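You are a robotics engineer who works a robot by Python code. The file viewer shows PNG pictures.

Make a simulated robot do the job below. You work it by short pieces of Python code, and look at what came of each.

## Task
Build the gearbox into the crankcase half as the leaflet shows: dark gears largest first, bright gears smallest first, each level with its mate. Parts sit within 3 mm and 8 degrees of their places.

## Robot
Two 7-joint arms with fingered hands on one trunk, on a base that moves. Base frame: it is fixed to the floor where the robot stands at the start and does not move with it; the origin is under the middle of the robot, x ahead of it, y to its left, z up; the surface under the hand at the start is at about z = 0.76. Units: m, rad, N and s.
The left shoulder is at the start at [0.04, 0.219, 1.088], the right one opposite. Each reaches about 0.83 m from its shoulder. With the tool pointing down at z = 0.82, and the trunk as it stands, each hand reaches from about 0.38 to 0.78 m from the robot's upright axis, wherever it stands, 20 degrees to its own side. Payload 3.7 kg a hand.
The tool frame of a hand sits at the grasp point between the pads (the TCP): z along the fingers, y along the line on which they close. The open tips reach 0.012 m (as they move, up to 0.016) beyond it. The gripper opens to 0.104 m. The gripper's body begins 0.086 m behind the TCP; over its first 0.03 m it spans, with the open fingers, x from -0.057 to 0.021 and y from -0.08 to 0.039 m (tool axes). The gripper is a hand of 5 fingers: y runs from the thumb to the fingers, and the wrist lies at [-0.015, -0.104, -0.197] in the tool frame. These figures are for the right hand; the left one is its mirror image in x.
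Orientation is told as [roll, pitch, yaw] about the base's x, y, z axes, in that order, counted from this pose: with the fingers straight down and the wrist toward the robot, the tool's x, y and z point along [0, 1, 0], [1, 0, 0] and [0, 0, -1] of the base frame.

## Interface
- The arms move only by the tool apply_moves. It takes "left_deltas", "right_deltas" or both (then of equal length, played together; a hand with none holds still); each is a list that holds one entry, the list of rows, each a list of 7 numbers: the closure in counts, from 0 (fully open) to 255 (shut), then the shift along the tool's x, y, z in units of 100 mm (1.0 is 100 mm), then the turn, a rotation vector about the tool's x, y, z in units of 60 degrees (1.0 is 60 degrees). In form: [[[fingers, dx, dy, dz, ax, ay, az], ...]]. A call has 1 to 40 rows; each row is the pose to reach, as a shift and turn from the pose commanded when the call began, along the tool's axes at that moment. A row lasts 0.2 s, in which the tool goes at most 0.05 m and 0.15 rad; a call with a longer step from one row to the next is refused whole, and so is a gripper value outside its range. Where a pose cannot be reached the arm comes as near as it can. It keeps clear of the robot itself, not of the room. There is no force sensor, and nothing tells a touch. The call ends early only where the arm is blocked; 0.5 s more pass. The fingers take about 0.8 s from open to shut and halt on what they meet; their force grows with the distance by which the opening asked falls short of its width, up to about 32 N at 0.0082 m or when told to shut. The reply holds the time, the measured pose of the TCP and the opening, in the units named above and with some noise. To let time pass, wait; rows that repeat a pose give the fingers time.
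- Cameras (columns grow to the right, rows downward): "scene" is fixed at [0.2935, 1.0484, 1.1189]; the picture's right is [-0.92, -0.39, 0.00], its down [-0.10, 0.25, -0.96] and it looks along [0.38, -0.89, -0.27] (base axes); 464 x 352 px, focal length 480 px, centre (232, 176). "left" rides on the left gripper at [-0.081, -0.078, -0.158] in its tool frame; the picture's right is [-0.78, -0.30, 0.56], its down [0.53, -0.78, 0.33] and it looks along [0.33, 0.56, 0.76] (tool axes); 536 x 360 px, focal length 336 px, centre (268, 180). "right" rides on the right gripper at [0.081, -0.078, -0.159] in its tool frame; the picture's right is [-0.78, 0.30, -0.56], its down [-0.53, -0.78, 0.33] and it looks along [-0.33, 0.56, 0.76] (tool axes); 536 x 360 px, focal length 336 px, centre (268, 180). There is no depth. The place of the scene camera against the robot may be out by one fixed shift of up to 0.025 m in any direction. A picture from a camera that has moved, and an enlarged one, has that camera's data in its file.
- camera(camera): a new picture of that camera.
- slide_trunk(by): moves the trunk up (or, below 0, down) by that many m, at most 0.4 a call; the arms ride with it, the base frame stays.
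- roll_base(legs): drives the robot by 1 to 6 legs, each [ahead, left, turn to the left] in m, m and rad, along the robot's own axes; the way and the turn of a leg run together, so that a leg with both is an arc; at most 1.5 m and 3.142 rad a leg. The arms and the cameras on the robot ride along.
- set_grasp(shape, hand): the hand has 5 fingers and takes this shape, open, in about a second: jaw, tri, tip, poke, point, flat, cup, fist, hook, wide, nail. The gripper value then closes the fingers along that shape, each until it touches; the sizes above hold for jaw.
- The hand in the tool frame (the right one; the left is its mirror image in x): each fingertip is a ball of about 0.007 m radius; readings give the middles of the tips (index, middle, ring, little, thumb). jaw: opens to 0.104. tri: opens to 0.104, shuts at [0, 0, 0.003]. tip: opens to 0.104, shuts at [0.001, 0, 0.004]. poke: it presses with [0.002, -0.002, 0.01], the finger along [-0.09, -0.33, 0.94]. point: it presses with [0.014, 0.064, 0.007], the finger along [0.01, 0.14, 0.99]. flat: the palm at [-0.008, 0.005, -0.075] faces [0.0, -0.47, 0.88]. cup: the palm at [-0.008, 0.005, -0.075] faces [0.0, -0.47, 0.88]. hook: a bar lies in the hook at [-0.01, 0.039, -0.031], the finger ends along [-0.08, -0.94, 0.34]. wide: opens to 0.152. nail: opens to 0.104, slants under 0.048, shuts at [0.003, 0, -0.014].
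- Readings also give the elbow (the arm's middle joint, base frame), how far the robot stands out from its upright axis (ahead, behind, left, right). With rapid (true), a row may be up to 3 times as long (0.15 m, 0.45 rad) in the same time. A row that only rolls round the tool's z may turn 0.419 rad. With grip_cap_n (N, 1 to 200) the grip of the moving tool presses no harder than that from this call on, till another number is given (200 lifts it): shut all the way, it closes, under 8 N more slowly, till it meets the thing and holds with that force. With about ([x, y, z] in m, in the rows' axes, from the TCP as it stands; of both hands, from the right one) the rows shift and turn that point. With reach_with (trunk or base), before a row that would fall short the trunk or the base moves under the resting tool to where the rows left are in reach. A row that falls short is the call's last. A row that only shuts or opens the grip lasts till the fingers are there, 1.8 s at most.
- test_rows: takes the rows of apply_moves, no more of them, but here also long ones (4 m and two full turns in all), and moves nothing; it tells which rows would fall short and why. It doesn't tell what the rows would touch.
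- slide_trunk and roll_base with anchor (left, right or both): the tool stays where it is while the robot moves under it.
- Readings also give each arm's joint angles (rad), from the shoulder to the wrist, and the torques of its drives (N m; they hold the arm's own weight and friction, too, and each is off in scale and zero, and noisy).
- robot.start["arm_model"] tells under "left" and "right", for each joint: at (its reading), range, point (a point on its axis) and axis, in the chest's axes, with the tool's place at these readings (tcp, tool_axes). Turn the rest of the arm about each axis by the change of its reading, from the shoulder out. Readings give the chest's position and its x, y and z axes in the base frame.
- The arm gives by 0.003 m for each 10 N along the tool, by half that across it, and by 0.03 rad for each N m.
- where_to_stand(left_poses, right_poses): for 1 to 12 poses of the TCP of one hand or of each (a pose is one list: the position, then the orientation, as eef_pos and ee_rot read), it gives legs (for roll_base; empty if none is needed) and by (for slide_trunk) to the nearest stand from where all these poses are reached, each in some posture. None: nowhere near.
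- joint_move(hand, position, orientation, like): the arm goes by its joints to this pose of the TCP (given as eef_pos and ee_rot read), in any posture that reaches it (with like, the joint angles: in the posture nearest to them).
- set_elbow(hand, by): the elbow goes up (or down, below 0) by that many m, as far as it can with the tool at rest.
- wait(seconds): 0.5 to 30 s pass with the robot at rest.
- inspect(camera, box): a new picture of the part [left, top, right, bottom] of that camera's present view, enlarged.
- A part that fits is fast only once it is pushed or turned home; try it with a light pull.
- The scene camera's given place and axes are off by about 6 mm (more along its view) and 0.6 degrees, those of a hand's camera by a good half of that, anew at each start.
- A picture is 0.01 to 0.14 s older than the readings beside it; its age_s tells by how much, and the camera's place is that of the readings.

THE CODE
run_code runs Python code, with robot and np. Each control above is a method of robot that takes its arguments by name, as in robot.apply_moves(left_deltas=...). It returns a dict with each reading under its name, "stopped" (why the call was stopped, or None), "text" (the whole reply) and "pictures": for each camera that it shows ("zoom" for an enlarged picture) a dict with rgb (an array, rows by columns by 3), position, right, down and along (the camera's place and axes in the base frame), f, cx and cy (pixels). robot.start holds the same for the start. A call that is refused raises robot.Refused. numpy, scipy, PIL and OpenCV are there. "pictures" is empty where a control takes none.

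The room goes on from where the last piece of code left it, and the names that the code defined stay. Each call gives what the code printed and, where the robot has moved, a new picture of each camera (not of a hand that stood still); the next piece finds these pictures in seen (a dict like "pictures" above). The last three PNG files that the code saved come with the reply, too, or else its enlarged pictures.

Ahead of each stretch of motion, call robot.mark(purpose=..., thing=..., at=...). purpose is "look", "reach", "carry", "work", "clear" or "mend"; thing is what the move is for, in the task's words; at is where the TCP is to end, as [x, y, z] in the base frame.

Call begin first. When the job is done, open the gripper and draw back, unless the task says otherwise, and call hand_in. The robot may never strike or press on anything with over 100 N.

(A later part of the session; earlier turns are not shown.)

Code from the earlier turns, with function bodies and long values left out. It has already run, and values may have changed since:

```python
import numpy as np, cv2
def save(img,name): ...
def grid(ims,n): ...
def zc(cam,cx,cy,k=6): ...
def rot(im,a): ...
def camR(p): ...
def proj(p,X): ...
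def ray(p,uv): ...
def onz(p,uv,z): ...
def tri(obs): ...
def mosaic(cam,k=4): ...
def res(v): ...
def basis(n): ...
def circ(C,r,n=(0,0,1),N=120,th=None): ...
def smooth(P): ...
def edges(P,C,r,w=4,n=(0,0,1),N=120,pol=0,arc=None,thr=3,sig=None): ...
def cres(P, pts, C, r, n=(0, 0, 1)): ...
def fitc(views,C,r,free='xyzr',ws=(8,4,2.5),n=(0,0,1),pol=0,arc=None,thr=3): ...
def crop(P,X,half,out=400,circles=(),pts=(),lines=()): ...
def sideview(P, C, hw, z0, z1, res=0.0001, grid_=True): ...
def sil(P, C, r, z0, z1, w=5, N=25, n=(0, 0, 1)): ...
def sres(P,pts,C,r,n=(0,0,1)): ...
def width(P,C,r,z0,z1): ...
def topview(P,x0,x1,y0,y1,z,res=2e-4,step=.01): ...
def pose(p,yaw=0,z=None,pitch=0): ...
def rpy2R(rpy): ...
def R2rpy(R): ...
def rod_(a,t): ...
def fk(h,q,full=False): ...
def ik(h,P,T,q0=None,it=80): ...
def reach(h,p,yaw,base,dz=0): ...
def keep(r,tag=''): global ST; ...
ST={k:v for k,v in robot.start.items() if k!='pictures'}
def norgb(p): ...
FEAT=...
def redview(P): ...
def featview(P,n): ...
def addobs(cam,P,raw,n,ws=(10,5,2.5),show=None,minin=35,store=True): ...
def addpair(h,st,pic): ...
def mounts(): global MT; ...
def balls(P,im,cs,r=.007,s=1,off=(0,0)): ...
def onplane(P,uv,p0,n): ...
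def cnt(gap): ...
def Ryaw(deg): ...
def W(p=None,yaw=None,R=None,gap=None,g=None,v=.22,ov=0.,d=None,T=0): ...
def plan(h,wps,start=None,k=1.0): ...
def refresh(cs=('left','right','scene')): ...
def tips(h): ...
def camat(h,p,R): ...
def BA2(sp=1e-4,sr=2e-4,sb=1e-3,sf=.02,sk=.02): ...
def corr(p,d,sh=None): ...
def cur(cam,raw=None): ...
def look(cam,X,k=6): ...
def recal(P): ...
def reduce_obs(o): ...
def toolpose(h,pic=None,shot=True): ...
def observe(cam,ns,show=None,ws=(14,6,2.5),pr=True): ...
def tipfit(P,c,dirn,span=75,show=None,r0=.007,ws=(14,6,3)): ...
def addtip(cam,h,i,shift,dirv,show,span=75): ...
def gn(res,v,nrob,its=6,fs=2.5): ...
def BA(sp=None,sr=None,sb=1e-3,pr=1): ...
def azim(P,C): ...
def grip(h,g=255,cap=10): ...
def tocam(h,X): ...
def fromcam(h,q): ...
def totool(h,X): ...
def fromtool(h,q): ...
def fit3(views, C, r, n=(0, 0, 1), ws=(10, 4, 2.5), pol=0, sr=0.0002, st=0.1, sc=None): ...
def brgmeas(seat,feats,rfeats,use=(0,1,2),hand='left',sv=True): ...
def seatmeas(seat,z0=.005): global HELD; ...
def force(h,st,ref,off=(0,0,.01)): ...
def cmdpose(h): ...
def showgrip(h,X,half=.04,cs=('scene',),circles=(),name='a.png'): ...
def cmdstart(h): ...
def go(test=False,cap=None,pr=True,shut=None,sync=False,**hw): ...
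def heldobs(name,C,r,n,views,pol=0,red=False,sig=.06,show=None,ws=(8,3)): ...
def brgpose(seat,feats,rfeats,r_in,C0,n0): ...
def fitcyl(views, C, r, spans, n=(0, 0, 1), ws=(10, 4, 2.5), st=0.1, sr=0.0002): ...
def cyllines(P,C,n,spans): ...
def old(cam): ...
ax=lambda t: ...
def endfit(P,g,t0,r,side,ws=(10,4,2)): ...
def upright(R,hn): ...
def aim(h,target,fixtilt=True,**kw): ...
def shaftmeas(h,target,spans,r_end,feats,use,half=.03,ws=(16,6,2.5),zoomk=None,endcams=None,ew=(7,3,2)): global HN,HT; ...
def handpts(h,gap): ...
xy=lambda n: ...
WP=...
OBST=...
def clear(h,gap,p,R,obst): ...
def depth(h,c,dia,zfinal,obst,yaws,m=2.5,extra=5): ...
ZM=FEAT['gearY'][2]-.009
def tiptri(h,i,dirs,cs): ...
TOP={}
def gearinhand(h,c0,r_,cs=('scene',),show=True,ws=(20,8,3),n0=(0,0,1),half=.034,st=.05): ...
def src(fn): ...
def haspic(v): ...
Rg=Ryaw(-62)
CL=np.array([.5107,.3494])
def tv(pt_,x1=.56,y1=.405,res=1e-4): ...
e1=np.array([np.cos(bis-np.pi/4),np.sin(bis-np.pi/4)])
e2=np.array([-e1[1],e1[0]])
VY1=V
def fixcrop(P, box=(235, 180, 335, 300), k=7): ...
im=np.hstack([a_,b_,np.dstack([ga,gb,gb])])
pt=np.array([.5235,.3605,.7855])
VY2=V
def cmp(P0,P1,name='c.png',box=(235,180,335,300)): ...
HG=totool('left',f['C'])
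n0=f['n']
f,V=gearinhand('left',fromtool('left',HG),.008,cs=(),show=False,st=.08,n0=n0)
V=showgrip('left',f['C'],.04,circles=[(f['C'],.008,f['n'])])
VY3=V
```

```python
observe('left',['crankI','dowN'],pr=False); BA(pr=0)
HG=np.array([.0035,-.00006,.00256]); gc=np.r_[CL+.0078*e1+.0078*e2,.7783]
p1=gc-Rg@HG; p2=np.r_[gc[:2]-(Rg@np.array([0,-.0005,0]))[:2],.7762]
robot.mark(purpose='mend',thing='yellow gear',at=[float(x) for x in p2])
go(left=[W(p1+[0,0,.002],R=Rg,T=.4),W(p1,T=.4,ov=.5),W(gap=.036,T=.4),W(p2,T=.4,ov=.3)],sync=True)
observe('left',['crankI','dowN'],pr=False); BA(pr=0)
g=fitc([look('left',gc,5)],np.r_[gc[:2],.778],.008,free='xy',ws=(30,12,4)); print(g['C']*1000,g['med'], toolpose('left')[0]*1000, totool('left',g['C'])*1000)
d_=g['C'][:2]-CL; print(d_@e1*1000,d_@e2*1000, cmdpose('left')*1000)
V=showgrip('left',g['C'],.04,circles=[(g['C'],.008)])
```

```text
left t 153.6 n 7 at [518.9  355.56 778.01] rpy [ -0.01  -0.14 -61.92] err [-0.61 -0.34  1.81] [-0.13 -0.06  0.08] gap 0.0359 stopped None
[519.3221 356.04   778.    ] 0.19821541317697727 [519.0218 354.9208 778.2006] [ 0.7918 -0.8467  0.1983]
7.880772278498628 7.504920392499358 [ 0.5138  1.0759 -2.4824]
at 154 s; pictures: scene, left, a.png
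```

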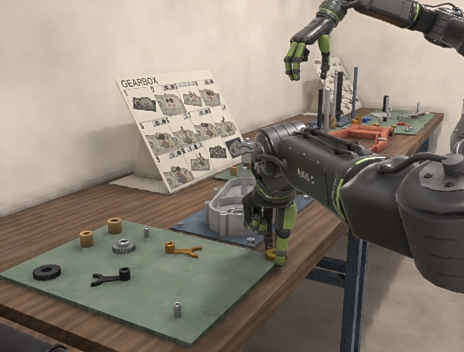

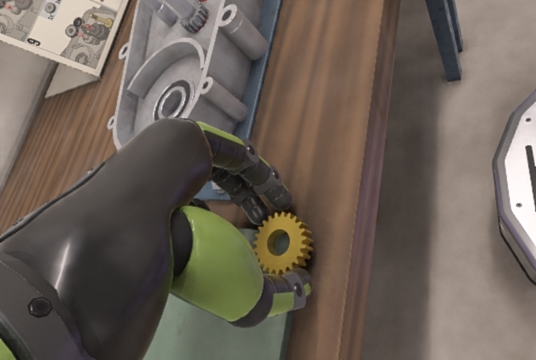

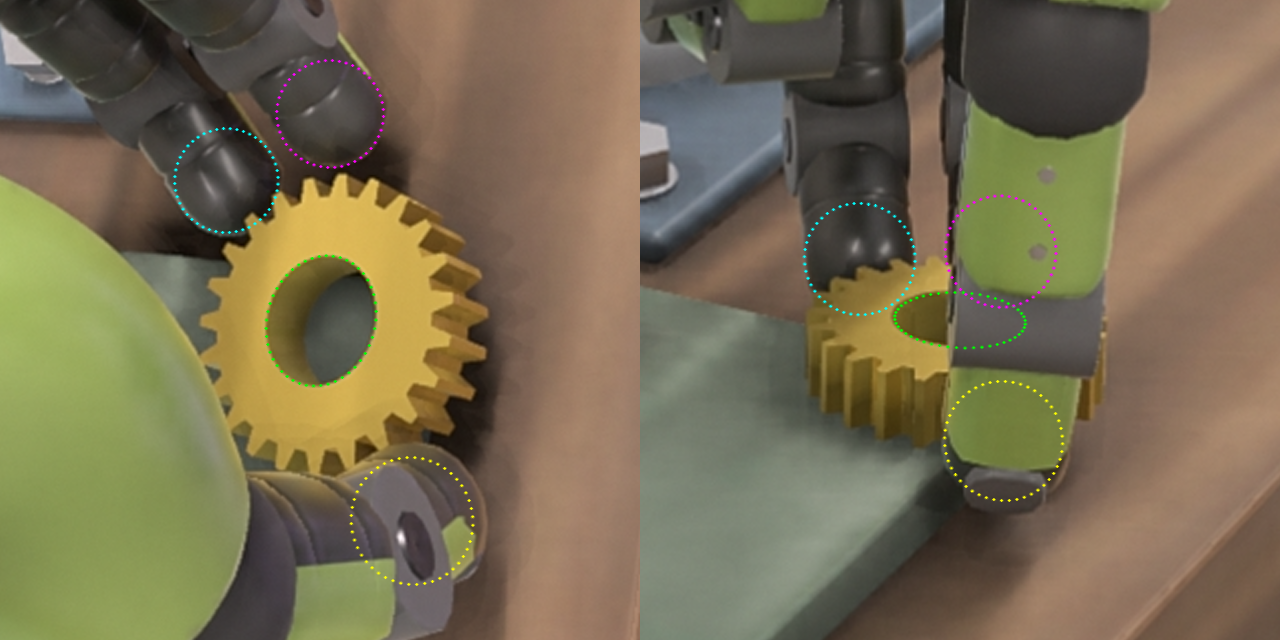

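```python
gc=g['C'].copy()
robot.mark(purpose='reach',thing='yellow gear',at=[.5195,.3555,.7765])
go(left=[W(d=[.0004,.0002,-.0015],T=.2)],shut='left',cap=5)
S=[]
def snap(h,c,r_=.008,n0=(0,0,1),st=.05):
    f,V=gearinhand(h,c,r_,cs=(),show=False,st=st,n0=n0); print('   t',ST['time_s'],(np.array(ST[h+'_fingertips'])[[0,1,4]]*1000).round(1).tolist(),ST[h+'_finger_gap']); S.append(look(h,c,2.4)); return f
f=snap('left',gc)
for i in range(3):
    keep(robot.wait(seconds=.5),'wait'); refresh(('left',)); f=snap('left',f['C'])
    d=np.abs(cv2.GaussianBlur(fixcrop(S[-1]).astype(float),(0,0),2)-cv2.GaussianBlur(fixcrop(S[-2]).astype(float),(0,0),2)); print('   change',np.percentile(d,99.5).round(1))
    if np.percentile(d,99.5)<6: break
cmp(S[0],S[-1])
```

```text
left t 155.3 n 2 at [518.35 355.1  776.29] rpy [  0.08  -0.1  -61.96] err [-1.07 -0.02 -0.41] [ 0.08 -0.06 -0.03] gap 0.0271 stopped None
C [518.6356 356.5881 778.7977] dia 16.00 tilt [-0.1457 -0.2459] [np.float64(0.12)] in hand [ 0.9549 -1.1768 -2.5108]
   t 155.3 [[-9.3, 17.2, 3.8], [8.4, 19.5, 3.7], [-0.3, -23.1, 3.4]] 0.0271
C [518.9293 355.8811 779.0147] dia 16.00 tilt [-0.238   0.0891] [np.float64(0.13)] in hand [ 0.8039 -0.4528 -2.8362]
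   t 155.8 [[-9.3, 17.2, 3.8], [8.4, 19.5, 3.7], [-0.5, -21.5, 2.8]] 0.0258
   change 87.1
C [519.1239 355.9699 778.8787] dia 16.00 tilt [-0.371   0.2755] [np.float64(0.15)] in hand [ 1.1251 -0.4356 -2.5886]
   t 156.3 [[-9.3, 17.2, 3.8], [8.7, 20.1, 4.2], [0.3, -22.5, 2.9]] 0.0258
   change 41.6
C [519.0464 355.9923 778.9741] dia 16.00 tilt [-0.2967  0.2319] [np.float64(0.16)] in hand [ 1.0556 -0.4734 -2.6872]
   t 156.8 [[-9.3, 17.2, 3.8], [8.7, 20.1, 4.2], [0.3, -22.5, 2.9]] 0.0258
   change 12.7
at 157 s; pictures: scene, left, c.png
```

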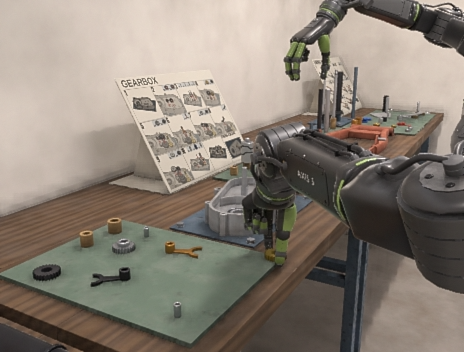

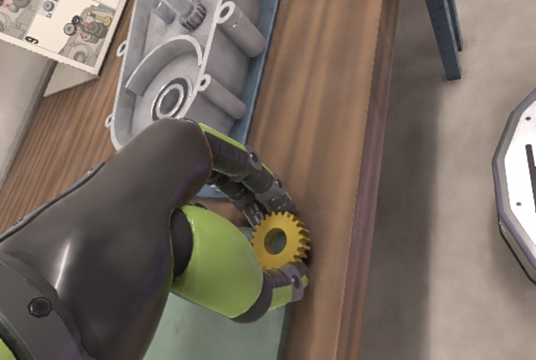

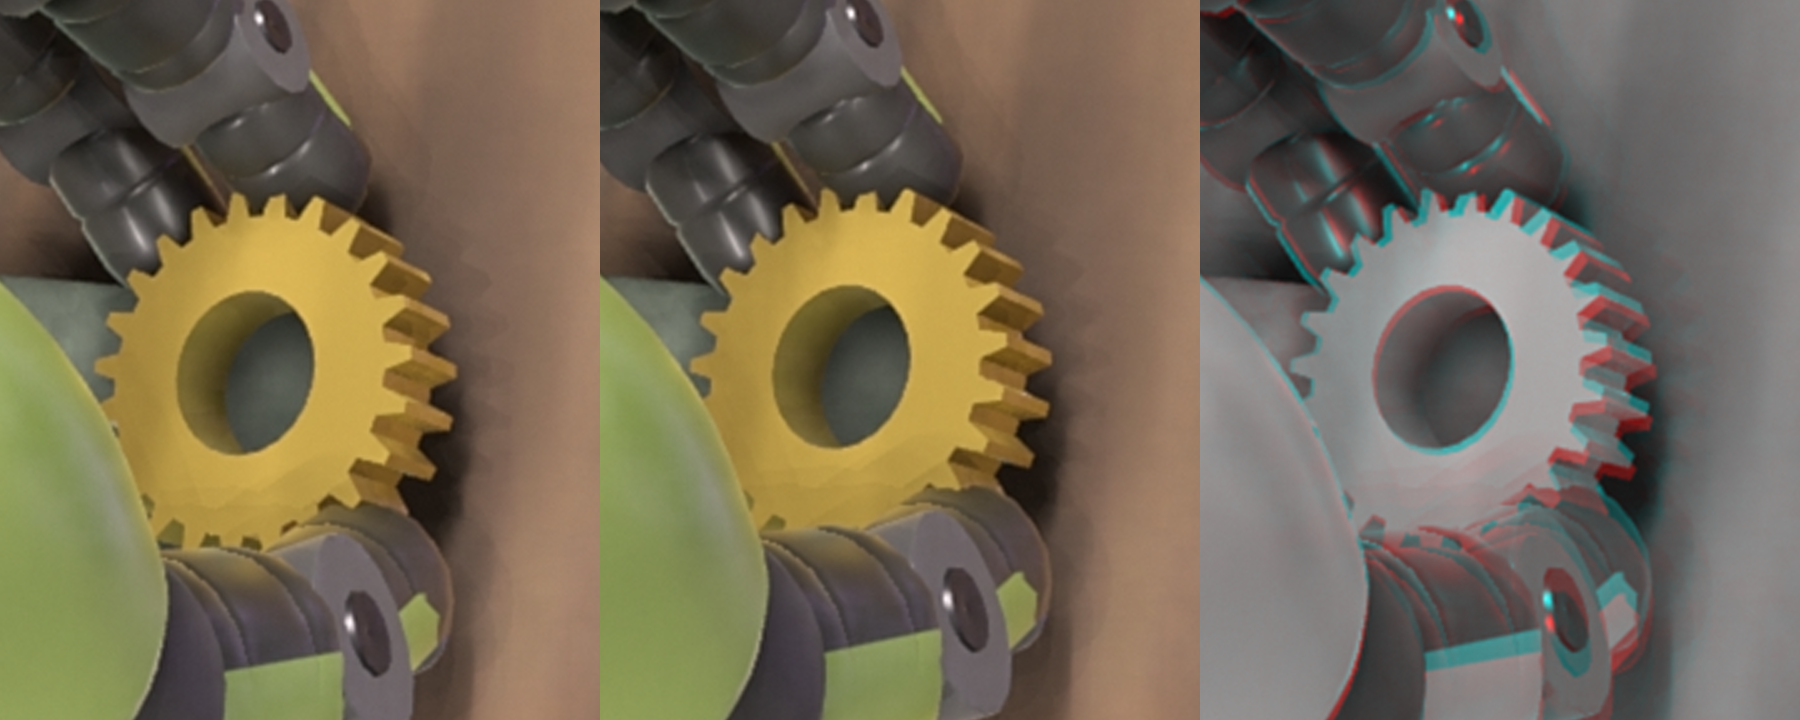

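```python
print({k:np.round(v*1000,2) for k,v in TOP.items()})
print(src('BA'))
HT=totool('left',f['C']-f['n']*.009); HN=toolpose('left')[1].T@f['n']; print(HT*1000,HN)
refresh(('right',))
observe('right',['drumH','dowF','dowN','crankI','D1','D2','B2']); BA(pr=0)
ims=[]
for k,r_ in (('kick',.0077),('out',.0082),('in',.0068),('rod',.0048)):
    Pz=look('right',TOP[k],6); ims.append(crop(Pz,TOP[k],.016,450,[(TOP[k],r_)]))
save(grid(ims,4),'a.png')
```

```text
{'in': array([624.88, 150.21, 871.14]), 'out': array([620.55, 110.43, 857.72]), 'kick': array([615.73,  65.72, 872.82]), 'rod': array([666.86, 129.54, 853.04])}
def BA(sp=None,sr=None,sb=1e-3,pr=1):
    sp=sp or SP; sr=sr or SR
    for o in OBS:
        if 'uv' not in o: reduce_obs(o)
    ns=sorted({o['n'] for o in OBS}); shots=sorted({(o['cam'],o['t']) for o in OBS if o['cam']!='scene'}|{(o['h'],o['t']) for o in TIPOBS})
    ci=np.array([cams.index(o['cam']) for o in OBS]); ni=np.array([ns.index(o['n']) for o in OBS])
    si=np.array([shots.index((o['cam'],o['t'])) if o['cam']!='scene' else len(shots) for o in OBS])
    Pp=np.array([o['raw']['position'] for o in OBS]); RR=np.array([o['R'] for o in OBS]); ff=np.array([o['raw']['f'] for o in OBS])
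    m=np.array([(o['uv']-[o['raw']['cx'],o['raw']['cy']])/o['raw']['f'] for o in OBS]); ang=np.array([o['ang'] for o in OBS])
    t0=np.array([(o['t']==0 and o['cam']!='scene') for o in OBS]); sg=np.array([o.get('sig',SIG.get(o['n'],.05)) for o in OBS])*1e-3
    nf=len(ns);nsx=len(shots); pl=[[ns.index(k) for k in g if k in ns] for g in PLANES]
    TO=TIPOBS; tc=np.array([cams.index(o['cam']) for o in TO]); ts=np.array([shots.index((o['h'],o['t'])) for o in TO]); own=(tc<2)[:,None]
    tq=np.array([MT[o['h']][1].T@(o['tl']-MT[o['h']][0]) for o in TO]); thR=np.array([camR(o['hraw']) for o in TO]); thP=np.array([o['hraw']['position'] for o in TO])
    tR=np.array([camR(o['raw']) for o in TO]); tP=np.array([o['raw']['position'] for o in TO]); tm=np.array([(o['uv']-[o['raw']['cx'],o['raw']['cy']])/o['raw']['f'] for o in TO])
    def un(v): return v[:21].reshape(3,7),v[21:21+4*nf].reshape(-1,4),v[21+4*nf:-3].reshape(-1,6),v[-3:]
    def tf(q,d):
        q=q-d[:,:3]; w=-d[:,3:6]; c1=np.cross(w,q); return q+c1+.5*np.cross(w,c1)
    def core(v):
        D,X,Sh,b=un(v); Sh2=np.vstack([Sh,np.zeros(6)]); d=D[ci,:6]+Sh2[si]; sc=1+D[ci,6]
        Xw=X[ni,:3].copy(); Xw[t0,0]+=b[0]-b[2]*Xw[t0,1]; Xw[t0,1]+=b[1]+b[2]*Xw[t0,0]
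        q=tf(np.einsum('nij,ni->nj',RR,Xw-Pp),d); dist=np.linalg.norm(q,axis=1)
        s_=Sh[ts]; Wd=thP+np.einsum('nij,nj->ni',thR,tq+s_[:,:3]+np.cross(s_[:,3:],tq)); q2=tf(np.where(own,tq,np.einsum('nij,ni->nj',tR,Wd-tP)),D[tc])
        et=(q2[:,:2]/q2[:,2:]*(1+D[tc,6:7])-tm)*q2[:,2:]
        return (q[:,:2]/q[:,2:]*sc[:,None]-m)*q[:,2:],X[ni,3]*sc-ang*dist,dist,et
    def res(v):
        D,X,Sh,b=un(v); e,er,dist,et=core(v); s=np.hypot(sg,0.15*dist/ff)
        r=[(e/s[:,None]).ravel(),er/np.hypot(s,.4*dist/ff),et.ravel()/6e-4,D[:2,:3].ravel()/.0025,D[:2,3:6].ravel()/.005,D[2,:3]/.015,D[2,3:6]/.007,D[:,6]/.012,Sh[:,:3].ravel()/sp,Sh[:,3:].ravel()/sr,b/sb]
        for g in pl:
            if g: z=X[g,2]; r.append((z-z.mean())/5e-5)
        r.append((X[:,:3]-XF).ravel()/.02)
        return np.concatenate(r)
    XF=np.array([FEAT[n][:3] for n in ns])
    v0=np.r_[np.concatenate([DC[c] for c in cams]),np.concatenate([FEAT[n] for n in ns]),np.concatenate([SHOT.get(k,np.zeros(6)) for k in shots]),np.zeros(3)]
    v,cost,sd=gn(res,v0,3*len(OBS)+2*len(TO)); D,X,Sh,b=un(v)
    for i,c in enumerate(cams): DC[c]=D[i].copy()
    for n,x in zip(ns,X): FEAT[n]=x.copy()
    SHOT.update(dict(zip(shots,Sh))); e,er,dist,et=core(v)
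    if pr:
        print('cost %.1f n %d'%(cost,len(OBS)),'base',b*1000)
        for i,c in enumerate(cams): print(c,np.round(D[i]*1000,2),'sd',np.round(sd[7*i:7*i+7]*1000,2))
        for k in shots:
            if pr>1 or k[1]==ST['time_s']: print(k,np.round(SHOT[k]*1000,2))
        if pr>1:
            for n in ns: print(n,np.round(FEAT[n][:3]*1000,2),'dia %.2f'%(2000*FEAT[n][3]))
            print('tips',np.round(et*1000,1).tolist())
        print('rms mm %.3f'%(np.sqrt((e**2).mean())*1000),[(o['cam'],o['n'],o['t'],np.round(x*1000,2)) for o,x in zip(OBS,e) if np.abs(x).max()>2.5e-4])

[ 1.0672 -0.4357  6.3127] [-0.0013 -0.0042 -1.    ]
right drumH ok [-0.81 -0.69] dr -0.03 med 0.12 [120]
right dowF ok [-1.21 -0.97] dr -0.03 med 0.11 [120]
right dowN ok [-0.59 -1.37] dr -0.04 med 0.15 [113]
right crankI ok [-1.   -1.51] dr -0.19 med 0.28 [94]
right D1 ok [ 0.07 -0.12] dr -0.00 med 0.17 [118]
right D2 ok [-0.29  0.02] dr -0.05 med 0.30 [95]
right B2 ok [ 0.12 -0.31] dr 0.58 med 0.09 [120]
at 157 s; pictures: a.png
```

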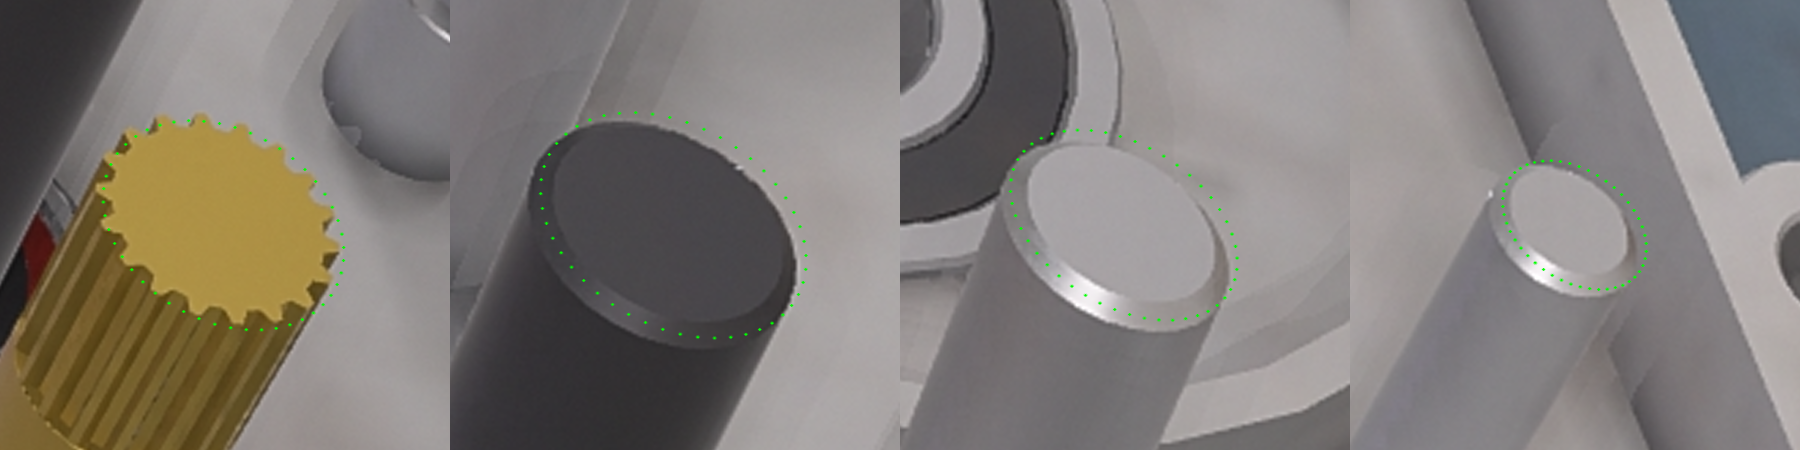

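```python
FEAT['tOut']=np.r_[TOP['out'],.0072]; FEAT['tIn']=np.r_[TOP['in'],.0058]; FEAT['tRod']=np.r_[TOP['rod'],.0038]
sh_=[]; observe('right',['tOut','tIn','tRod'],sh_,ws=(7,4,2))
def kicktop(cam,k=6):
    Pz=look(cam,TOP['kick'],k); g=fitc([Pz],TOP['kick'],.0073,free='xyr',ws=(12,9,8)); return Pz,g
PK,gk=kicktop('right'); print(gk['C']*1000,gk['r']*1000)
tg=TOP['kick']+[0,0,.008]; Rp=Ryaw(-45); pt=tg-Rp@HT; print(pt)
p,R=toolpose('left')
wl=[W(np.r_[p[:2],.87],v=.15),W(np.r_[pt[:2],.912],R=Rp,ov=.55,v=.22),W(pt,v=.08,ov=.2,T=.6)]
pl=go(left=wl,test=True,sync=True); print(np.round([q[0]*1000 for q in pl['left'][1]]).tolist())
```

```text
right tOut ok [-0.32  0.08] dr -0.06 med 0.21 [84]
right tIn ok [-0.17  0.08] dr -0.19 med 0.14 [114]
right tRod ok [-0.34  0.23] dr 0.15 med 0.14 [109]
[615.4314  66.099  872.8197] 7.56889137607624
[0.6153 0.0647 0.8871]
16 rows every row is in reach
left fingertips at the last pose, as now bent (base frame): [[0.622, 0.046, 0.882], [0.636, 0.057, 0.882], [0.629, 0.087, 0.948], [0.637, 0.096, 0.954], [0.6, 0.08, 0.883]]
[[520.0, 356.0, 785.0], [519.0, 356.0, 808.0], [520.0, 352.0, 836.0], [525.0, 336.0, 862.0], [533.0, 312.0, 876.0], [543.0, 280.0, 881.0], [556.0, 243.0, 886.0], [569.0, 204.0, 892.0], [581.0, 166.0, 897.0], [593.0, 131.0, 902.0], [603.0, 100.0, 907.0], [611.0, 78.0, 910.0], [615.0, 66.0, 912.0], [615.0, 65.0, 904.0], [615.0, 65.0, 893.0], [615.0, 65.0, 887.0]]
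at 157 s; pictures: scene, 951_zoom.png, 952_zoom.png, 953_zoom.png
```

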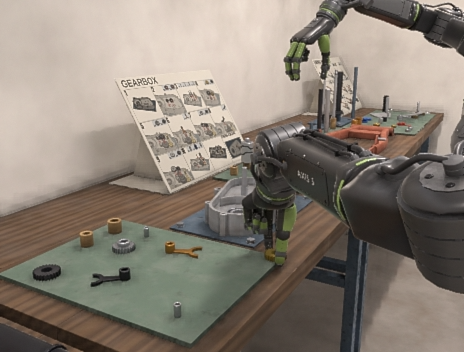

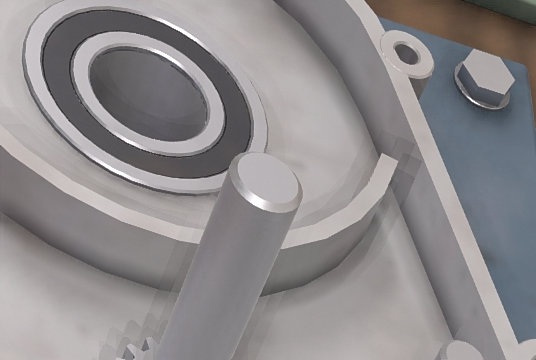

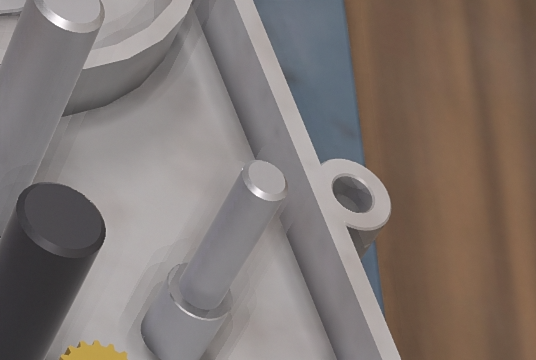

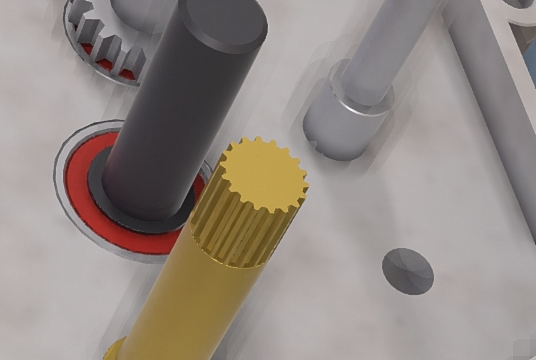

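```python
robot.mark(purpose='carry',thing='yellow gear',at=[float(x) for x in pt])
go(left=wl,sync=True)
def gearmeas(h,target,rb,th,feats,use,half=.034,ws=(20,8,3),st=.04,extra=(),pol=0,name='a.png',rs=None):
    """HT = centre of the gear's underside in the hand; th = height of the bore's top edge over it"""
    global HT,HN
    for c,fs in feats.items(): observe(c,fs,ws=(20,8,3),pr=False)
    BA(pr=0); p,R=toolpose(h); n=R@HN; c0=p+R@HT+n*th
    V=[look(c,c0-n*.004,3.2 if c==h else 6) for c in use]
    for P_,c in zip(V,use):
        try:
            f1=fit3([P_],c0,rb,n=n,ws=ws,st=st,sr=2e-5,pol=pol); print('  ',c,'alone',np.round((f1['C']-f1['n']*th-target)*1000,2),np.round(f1['tilt'],1),f1['med'])
        except Exception as e: print(c,e)
    f=fit3(V,c0,rb,n=n,ws=ws,st=st,sr=5e-5,pol=pol); b=f['C']-f['n']*th
    print('underside-target',np.round((b-target)*1000,2),'tilt',np.round(f['tilt'],2),'dia %.2f'%(f['r']*2000),f['med'],'in hand',np.round(totool(h,b)*1000,2),'was',np.round(HT*1000,2))
    HT=totool(h,b); HN=R.T@f['n']
    save(grid([crop(P_,f['C']-n*.006,half,600 if len(V)>2 else 800,[(f['C'],f['r'],f['n']),(target,rs or rb-.0004)]+list(extra)) for P_ in V],len(V)),name)
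    return f,V
f,V=gearmeas('left',TOP['kick'],.008,.009,{'left':['dowN','drumH','D1','D2','tOut','tRod'],'right':[]},['left','right'])
```

```text
left t 161.0 n 16 at [614.45  64.39 887.87] rpy [  0.15  -0.02 -44.99] err [-0.82 -0.27  0.74] [ 0.09 -0.12  0.01] gap 0.0247 stopped None
left dowN out of view
   left alone [ 1.21 -0.49  8.17] [0.3 2.1] [np.float64(0.12)]
   right alone [ 1.25 -1.03  7.99] [0.4 2.1] [np.float64(0.11)]
underside-target [ 1.77 -0.51  7.32] tilt [-0.31  2.09] dia 16.05 [np.float64(0.43), np.float64(0.35)] in hand [1.62 0.18 7.58] was [ 1.07 -0.44  6.31]
at 161 s; pictures: scene, left, a.png
```

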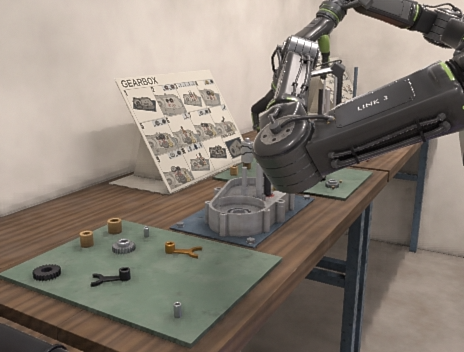

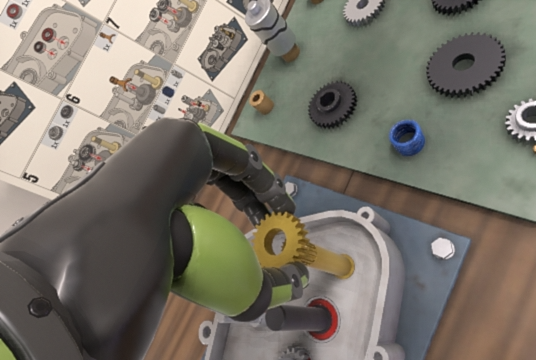

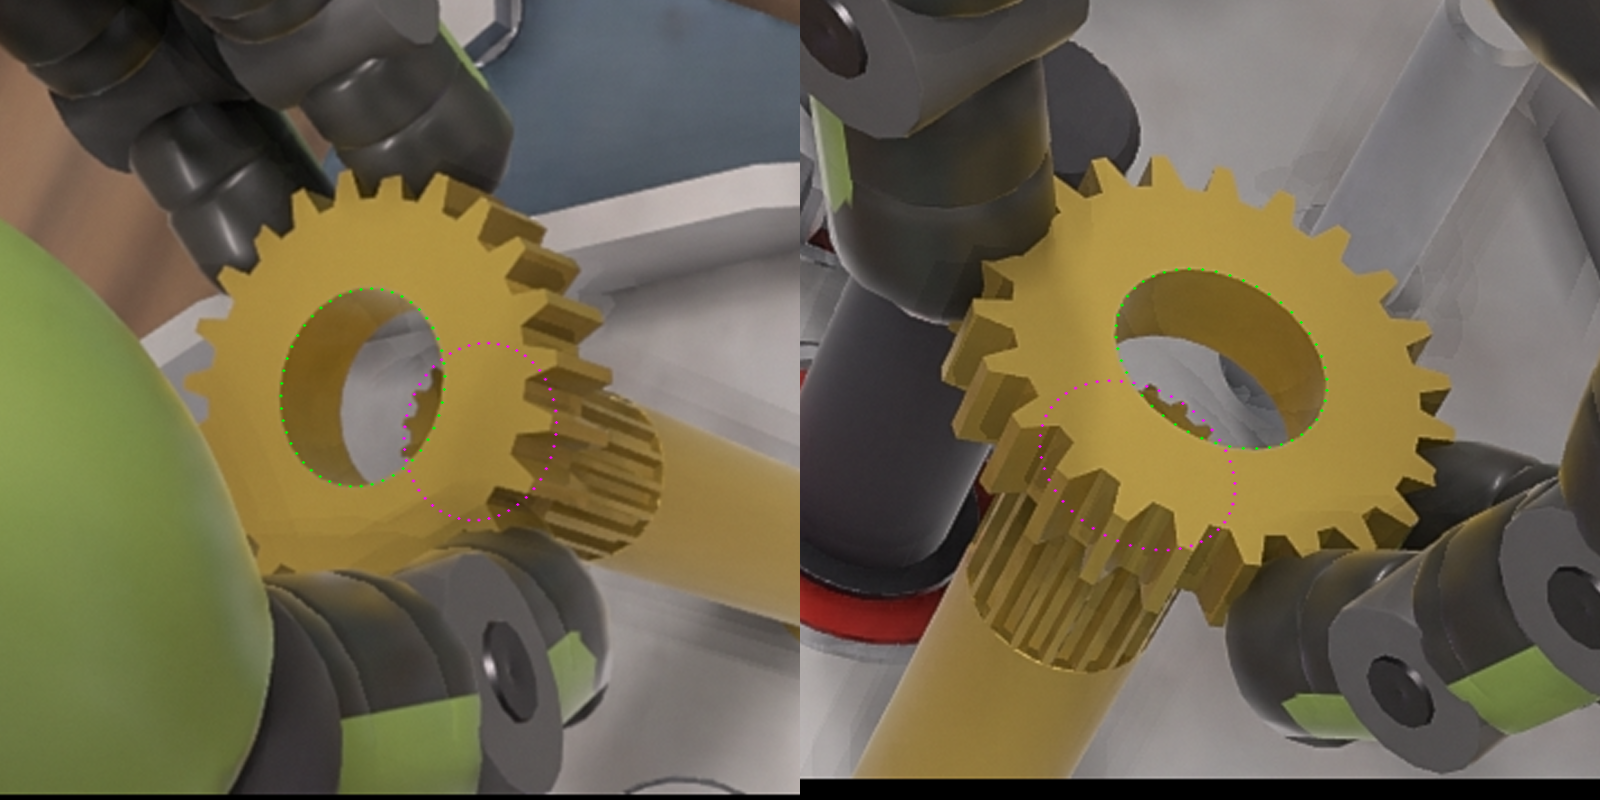

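```python
TOP['kick']=np.array([.6156,.0659,.8728])
p,R=toolpose('left'); HT=totool('left',TOP['kick']+[.0014,-.0009,.008]); n=np.array([np.radians(.35),np.radians(2.1),1]); HN=R.T@(n/np.linalg.norm(n))
w=aim('left',TOP['kick']+[0,0,.002],T=.5)
robot.mark(purpose='carry',thing='yellow gear',at=[float(x) for x in w['p']])
go(left=[w],sync=True)
f,V=gearmeas('left',TOP['kick'],.008,.009,{'left':['drumH','D1','D2','tOut','tRod'],'right':[]},['left','right'])
```

```text
left t 162.2 n 3 at [614.17  64.99 882.65] rpy [  1.65   1.47 -44.94] err [-0.59  0.17  0.98] [0.02 0.36 0.03] gap 0.0247 stopped None
   left alone [0.27 0.09 3.68] [0.4 0. ] [np.float64(0.11)]
   right alone [ 0.05 -0.31  3.79] [0.6 0. ] [np.float64(0.14)]
underside-target [0.44 0.07 3.33] tilt [ 0.02 -0.06] dia 16.02 [np.float64(0.46), np.float64(0.38)] in hand [ 1.39 -0.07  7.1 ] was [ 1.13 -0.02  6.92]
at 162 s; pictures: scene, left, a.png
```

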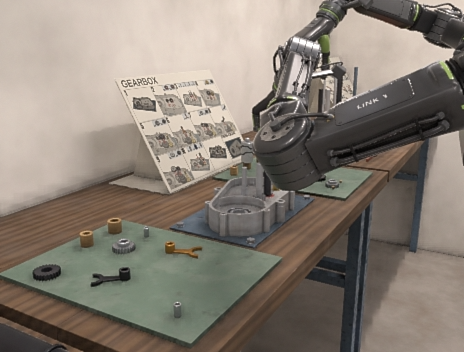

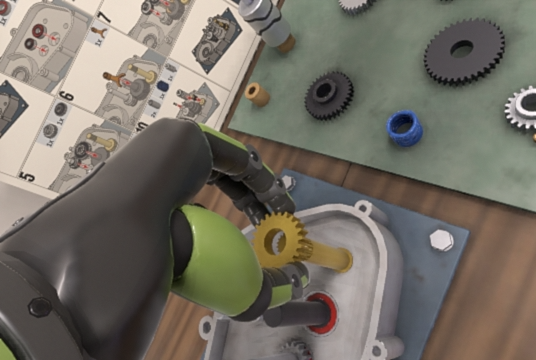

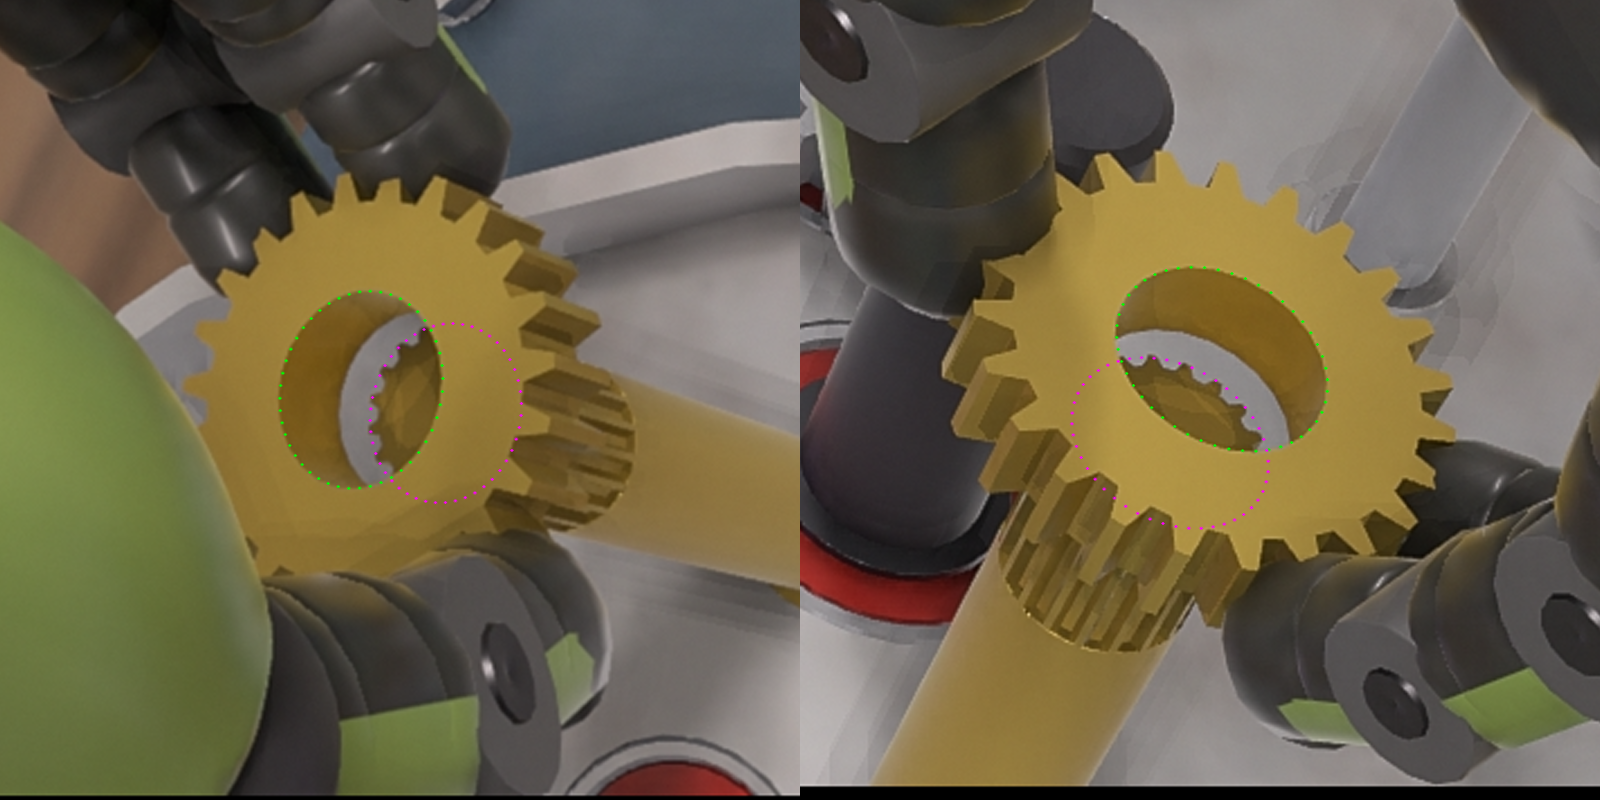

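```python
ref=dict(ST)
go(left=[W(d=[-.0002,0,-.008],T=.8)])
f,V=gearmeas('left',TOP['kick'],.008,.009,{'left':['drumH','D1','D2','tOut','tRod'],'right':[]},['left','right'],ws=(14,6,3))
print(force('left',ST,ref))
```

```text
left t 163.4 n 4 at [614.81  63.76 874.89] rpy [  1.53   1.38 -44.91] err [-0.09 -0.91 -0.28] [-0.13  0.03  0.02] gap 0.025 stopped None
   left alone [ 0.22 -0.31 -4.93] [ 0.3 -0. ] [np.float64(0.11)]
   right alone [ 0.37 -0.59 -4.64] [ 0.4 -0.1] [np.float64(0.1)]
underside-target [ 0.56 -0.24 -5.28] tilt [ 0.37 -0.05] dia 16.04 [np.float64(0.34), np.float64(0.32)] in hand [ 1.64 -0.02  7.26] was [ 1.39 -0.07  7.1 ]
(array([ 0.5, -0.4, -0.1]), array([-0.06, -0.05,  0.  ,  0.03,  0.01,  0.02, -0.09]))
at 163 s; pictures: scene, left, a.png
```

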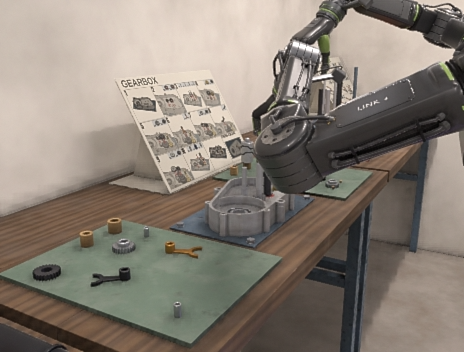

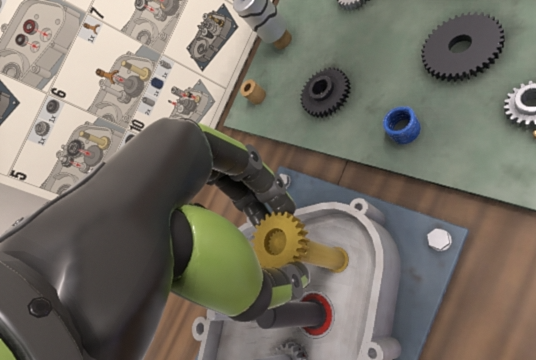

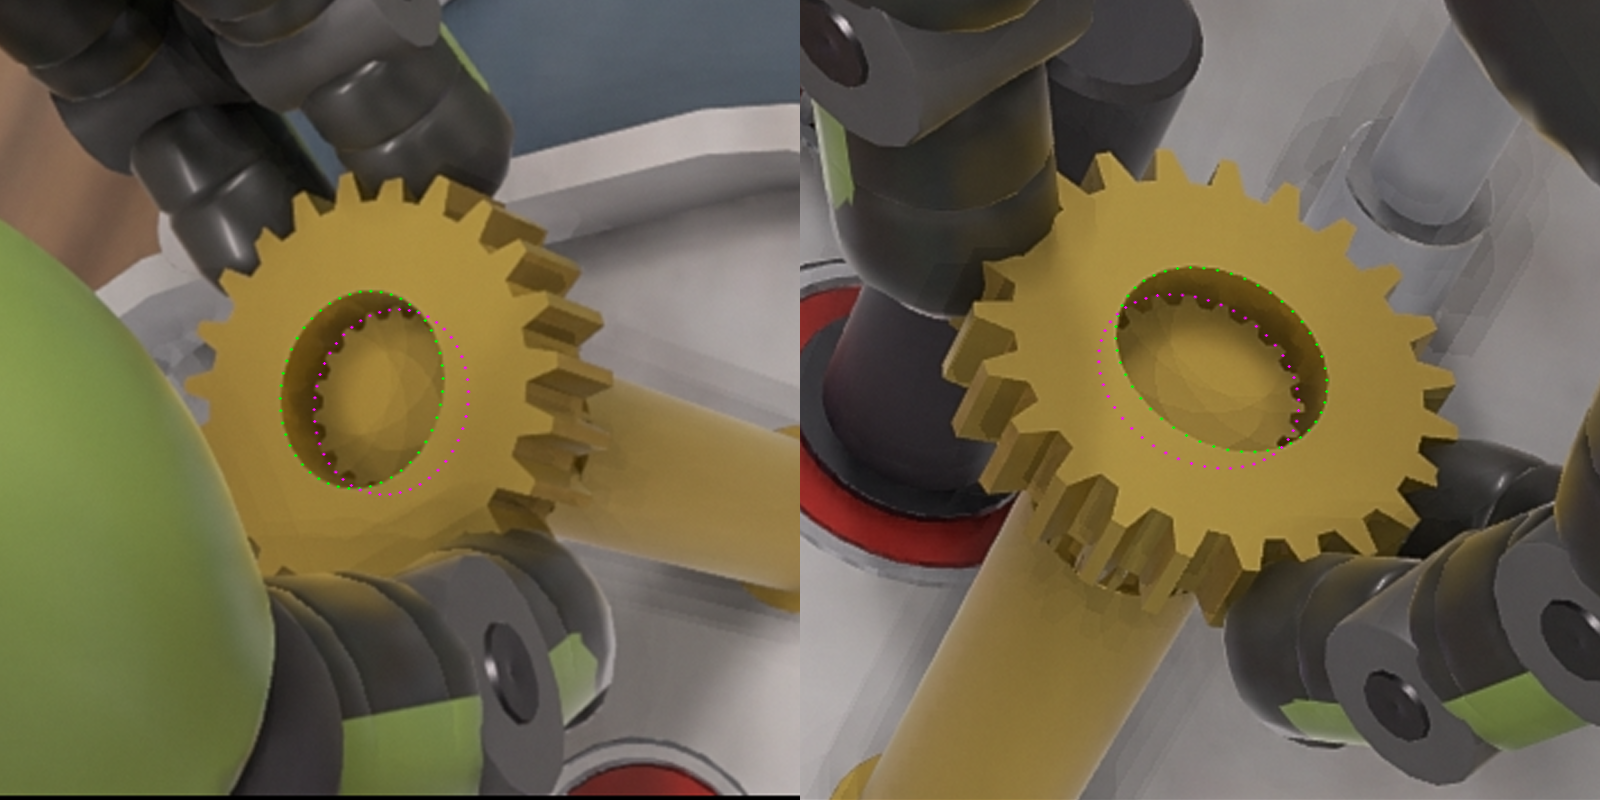

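```python
print(OBST, WP.shape)
p,R=toolpose('left'); p=p*1000
for dz in range(40,78,3):
    print(dz,'gear bottom over floor %.1f'%(867.9-dz-791),[round(clear('left',g_,p-[0,0,dz],R,OBST),1) for g_ in (26,33,36)])
```

```text
[(np.float64(624.8264936343659), np.float64(150.18292625612935), 6.8, np.float64(872.0850918191965)), (np.float64(620.4987351084995), np.float64(110.41625702922971), 8.2, np.float64(858.0850918191965)), (np.float64(615.6694900392845), np.float64(65.71339058449422), 7.8, np.float64(876.0850918191965)), (np.float64(666.8047714243568), np.float64(129.51147670678648), 4.8, np.float64(853.0850918191965)), (np.float64(666.8047714243568), np.float64(129.51147670678648), 7.4, np.float64(811.0850918191965)), (np.float64(624.8264936343659), np.float64(150.18292625612935), 13.3, np.float64(801.5850918191965))] (329, 2)
40 gear bottom over floor 36.9 [np.float64(4.1), np.float64(6.8), np.float64(6.8)]
43 gear bottom over floor 33.9 [np.float64(4.1), np.float64(6.7), np.float64(6.7)]
46 gear bottom over floor 30.9 [np.float64(4.1), np.float64(6.6), np.float64(6.6)]
49 gear bottom over floor 27.9 [np.float64(4.1), np.float64(6.6), np.float64(6.6)]
52 gear bottom over floor 24.9 [np.float64(4.1), np.float64(6.5), np.float64(6.5)]
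55 gear bottom over floor 21.9 [np.float64(4.1), np.float64(6.5), np.float64(6.1)]
58 gear bottom over floor 18.9 [np.float64(4.1), np.float64(5.7), np.float64(4.7)]
61 gear bottom over floor 15.9 [np.float64(4.1), np.float64(4.4), np.float64(3.4)]
64 gear bottom over floor 12.9 [np.float64(4.1), np.float64(3.1), np.float64(2.0)]
67 gear bottom over floor 9.9 [np.float64(2.5), np.float64(1.7), np.float64(0.7)]
70 gear bottom over floor 6.9 [np.float64(-0.5), np.float64(-0.5), np.float64(-0.6)]
73 gear bottom over floor 3.9 [np.float64(-3.5), np.float64(-3.5), np.float64(-3.5)]
76 gear bottom over floor 0.9 [np.float64(-6.4), np.float64(-6.4), np.float64(-6.4)]
at 163 s; pictures: none, as the robot has not moved
```

```python
p,R=toolpose('left')
robot.mark(purpose='carry',thing='yellow gear',at=[float(x) for x in p-[0,0,.064]])
go(left=[W(d=[-.0002,.0003,-.064],v=.07)])
f,V=gearmeas('left',np.r_[TOP['kick'][:2],.7925],.008,.009,{'left':['drumH','D1','D2','tOut','tRod'],'right':[]},['left','right'],ws=(14,6,3),half=.045)
print(force('left',ST,ref))
```

```text
left t 165.1 n 7 at [613.71  64.06 810.74] rpy [  1.57   1.46 -44.87] err [-1.09 -0.46  0.01] [0.07 0.04 0.04] gap 0.0258 stopped None
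left D1 out of view
   left alone [-2.21 -0.05 14.32] [-0.9 -0.8] [np.float64(0.18)]
   right alone [ 0.09 -0.04  9.95] [-0.2 -0.6] [np.float64(0.15)]
underside-target [-0.19  0.8   9.89] tilt [ 2.62 -4.02] dia 16.01 [np.float64(0.21), np.float64(0.68)] in hand [ 2.15 -0.14  8.63] was [ 1.64 -0.02  7.26]
(array([-1. ,  0.3,  1.5]), array([-0.52,  0.17, -0.04,  0.34, -0.06,  0.01, -0.03]))
at 165 s; pictures: scene, left, a.png
```

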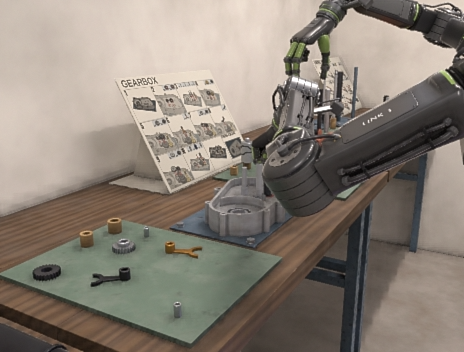

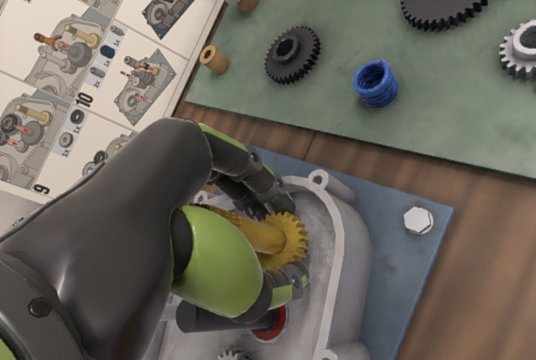

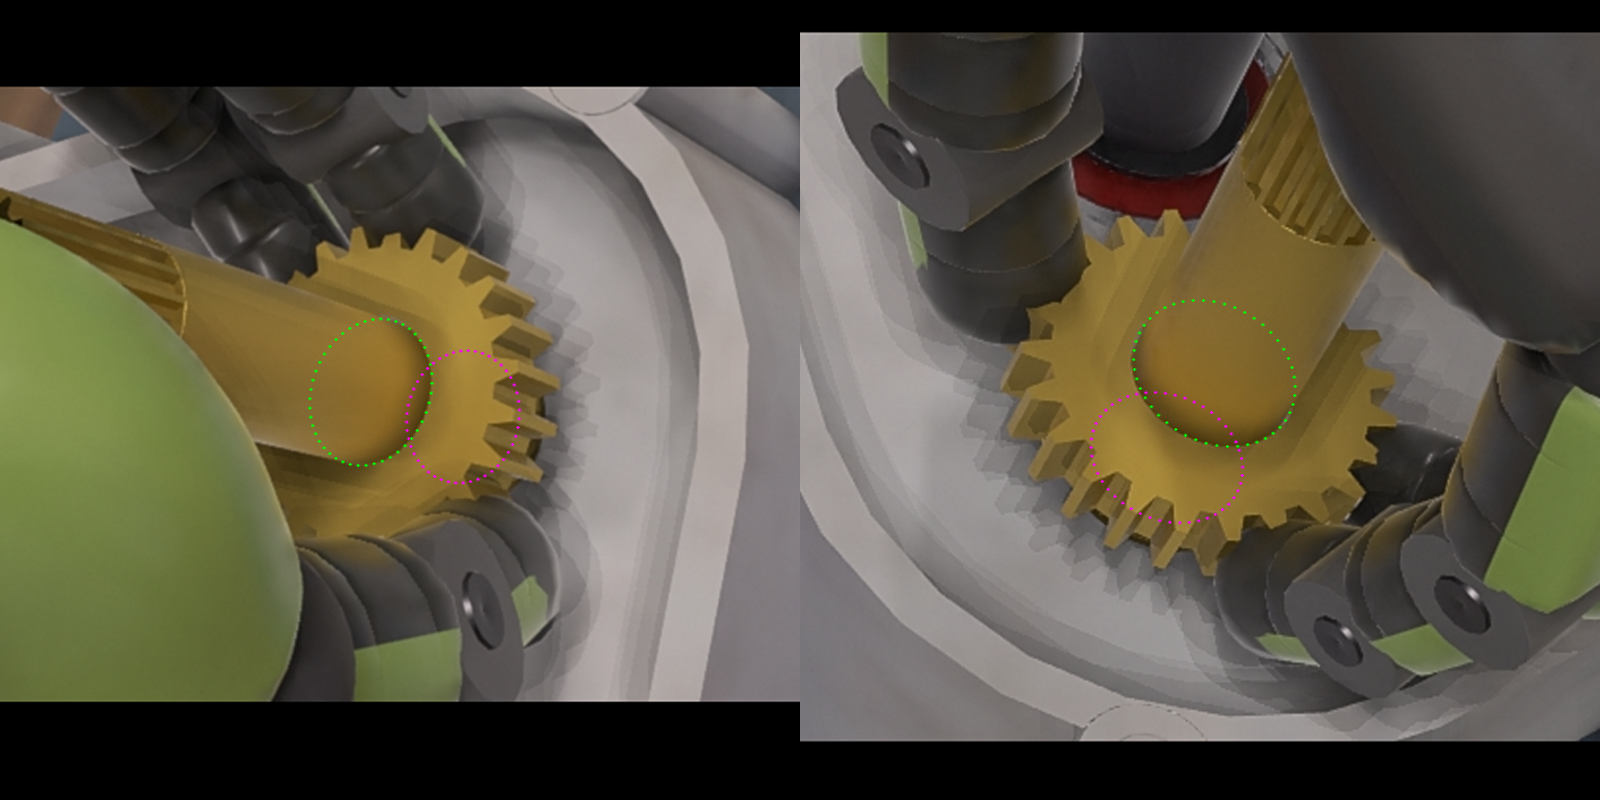

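```python
OBSL=np.array([.60,.38,1.03])
p,R=toolpose('left')
wl=[W(gap=.034,T=.5),W(np.r_[p[:2],.905],v=.16),W(OBSL,yaw=-55,gap=.05,ov=.25,v=.25)]
D1=FEAT['D1'][:3].copy(); Rg=Ryaw(-20); pt=np.r_[D1[:2],ZM+.015]
wr=[W(T=.6),W(np.r_[pt[:2],.86],R=Rg,gap=.066,v=.2),W(pt,v=.12,ov=.3)]
pl=go(left=wl,right=wr,test=True,sync=True)
print(np.round([np.r_[a[0],b[0]]*1000 for a,b in zip(pl['left'][1],pl['right'][1])]).tolist(),len(pl['left'][1]),len(pl['right'][1]))
```

```text
21 rows every row is in reach
left fingertips at the last pose, as now bent (base frame): [[0.602, 0.36, 1.027], [0.618, 0.369, 1.027], [0.616, 0.398, 1.093], [0.624, 0.406, 1.099], [0.586, 0.397, 1.028]]
right fingertips at the last pose, as now bent (base frame): [[0.617, -0.136, 0.78], [0.61, -0.153, 0.78], [0.559, -0.151, 0.84], [0.553, -0.161, 0.846], [0.534, -0.116, 0.781]]
[[614.0, 65.0, 810.0, 599.0, -120.0, 1029.0], [614.0, 65.0, 810.0, 599.0, -120.0, 1029.0], [614.0, 65.0, 811.0, 599.0, -120.0, 1029.0], [614.0, 65.0, 829.0, 598.0, -120.0, 1027.0], [614.0, 65.0, 857.0, 597.0, -121.0, 1021.0], [614.0, 65.0, 886.0, 596.0, -121.0, 1011.0], [614.0, 70.0, 905.0, 594.0, -122.0, 998.0], [613.0, 88.0, 914.0, 592.0, -123.0, 984.0], [612.0, 117.0, 926.0, 590.0, -124.0, 968.0], [610.0, 154.0, 941.0, 587.0, -124.0, 950.0], [608.0, 196.0, 957.0, 585.0, -125.0, 933.0], [606.0, 240.0, 974.0, 582.0, -126.0, 916.0], [604.0, 282.0, 991.0, 580.0, -127.0, 900.0], [603.0, 321.0, 1006.0, 578.0, -128.0, 886.0], [601.0, 352.0, 1019.0, 576.0, -129.0, 875.0], [600.0, 372.0, 1027.0, 575.0, -129.0, 866.0], [600.0, 380.0, 1030.0, 574.0, -129.0, 855.0]] 17 21
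at 165 s; pictures: scene
```

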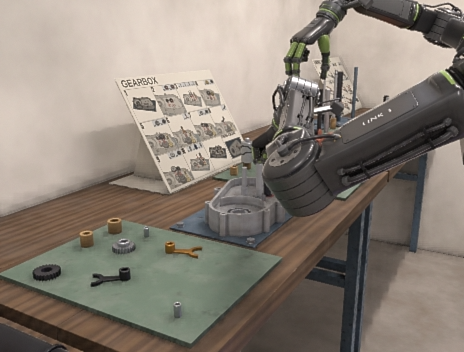

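```python
robot.mark(purpose='clear',thing='yellow gear',at=[float(p[0]),float(p[1]),.905])
go(left=wl[:2],sync=True)
c0=np.r_[TOP['kick'][:2],.8015]
V=[look('right',c0,6),look('left',c0,4)]
save(grid([crop(P_,c0,.035,800,[(c0,.008),(c0,.01825),(c0-[0,0,.009],.01825)]) for P_ in V],2),'a.png')
```

```text
left t 167.4 n 7 at [612.69  64.8  906.51] rpy [  1.53   1.45 -44.91] err [-1.29  0.05  1.51] [-0.04  0.01 -0.04] gap 0.0325 stopped None
at 167 s; pictures: scene, left, a.png
```

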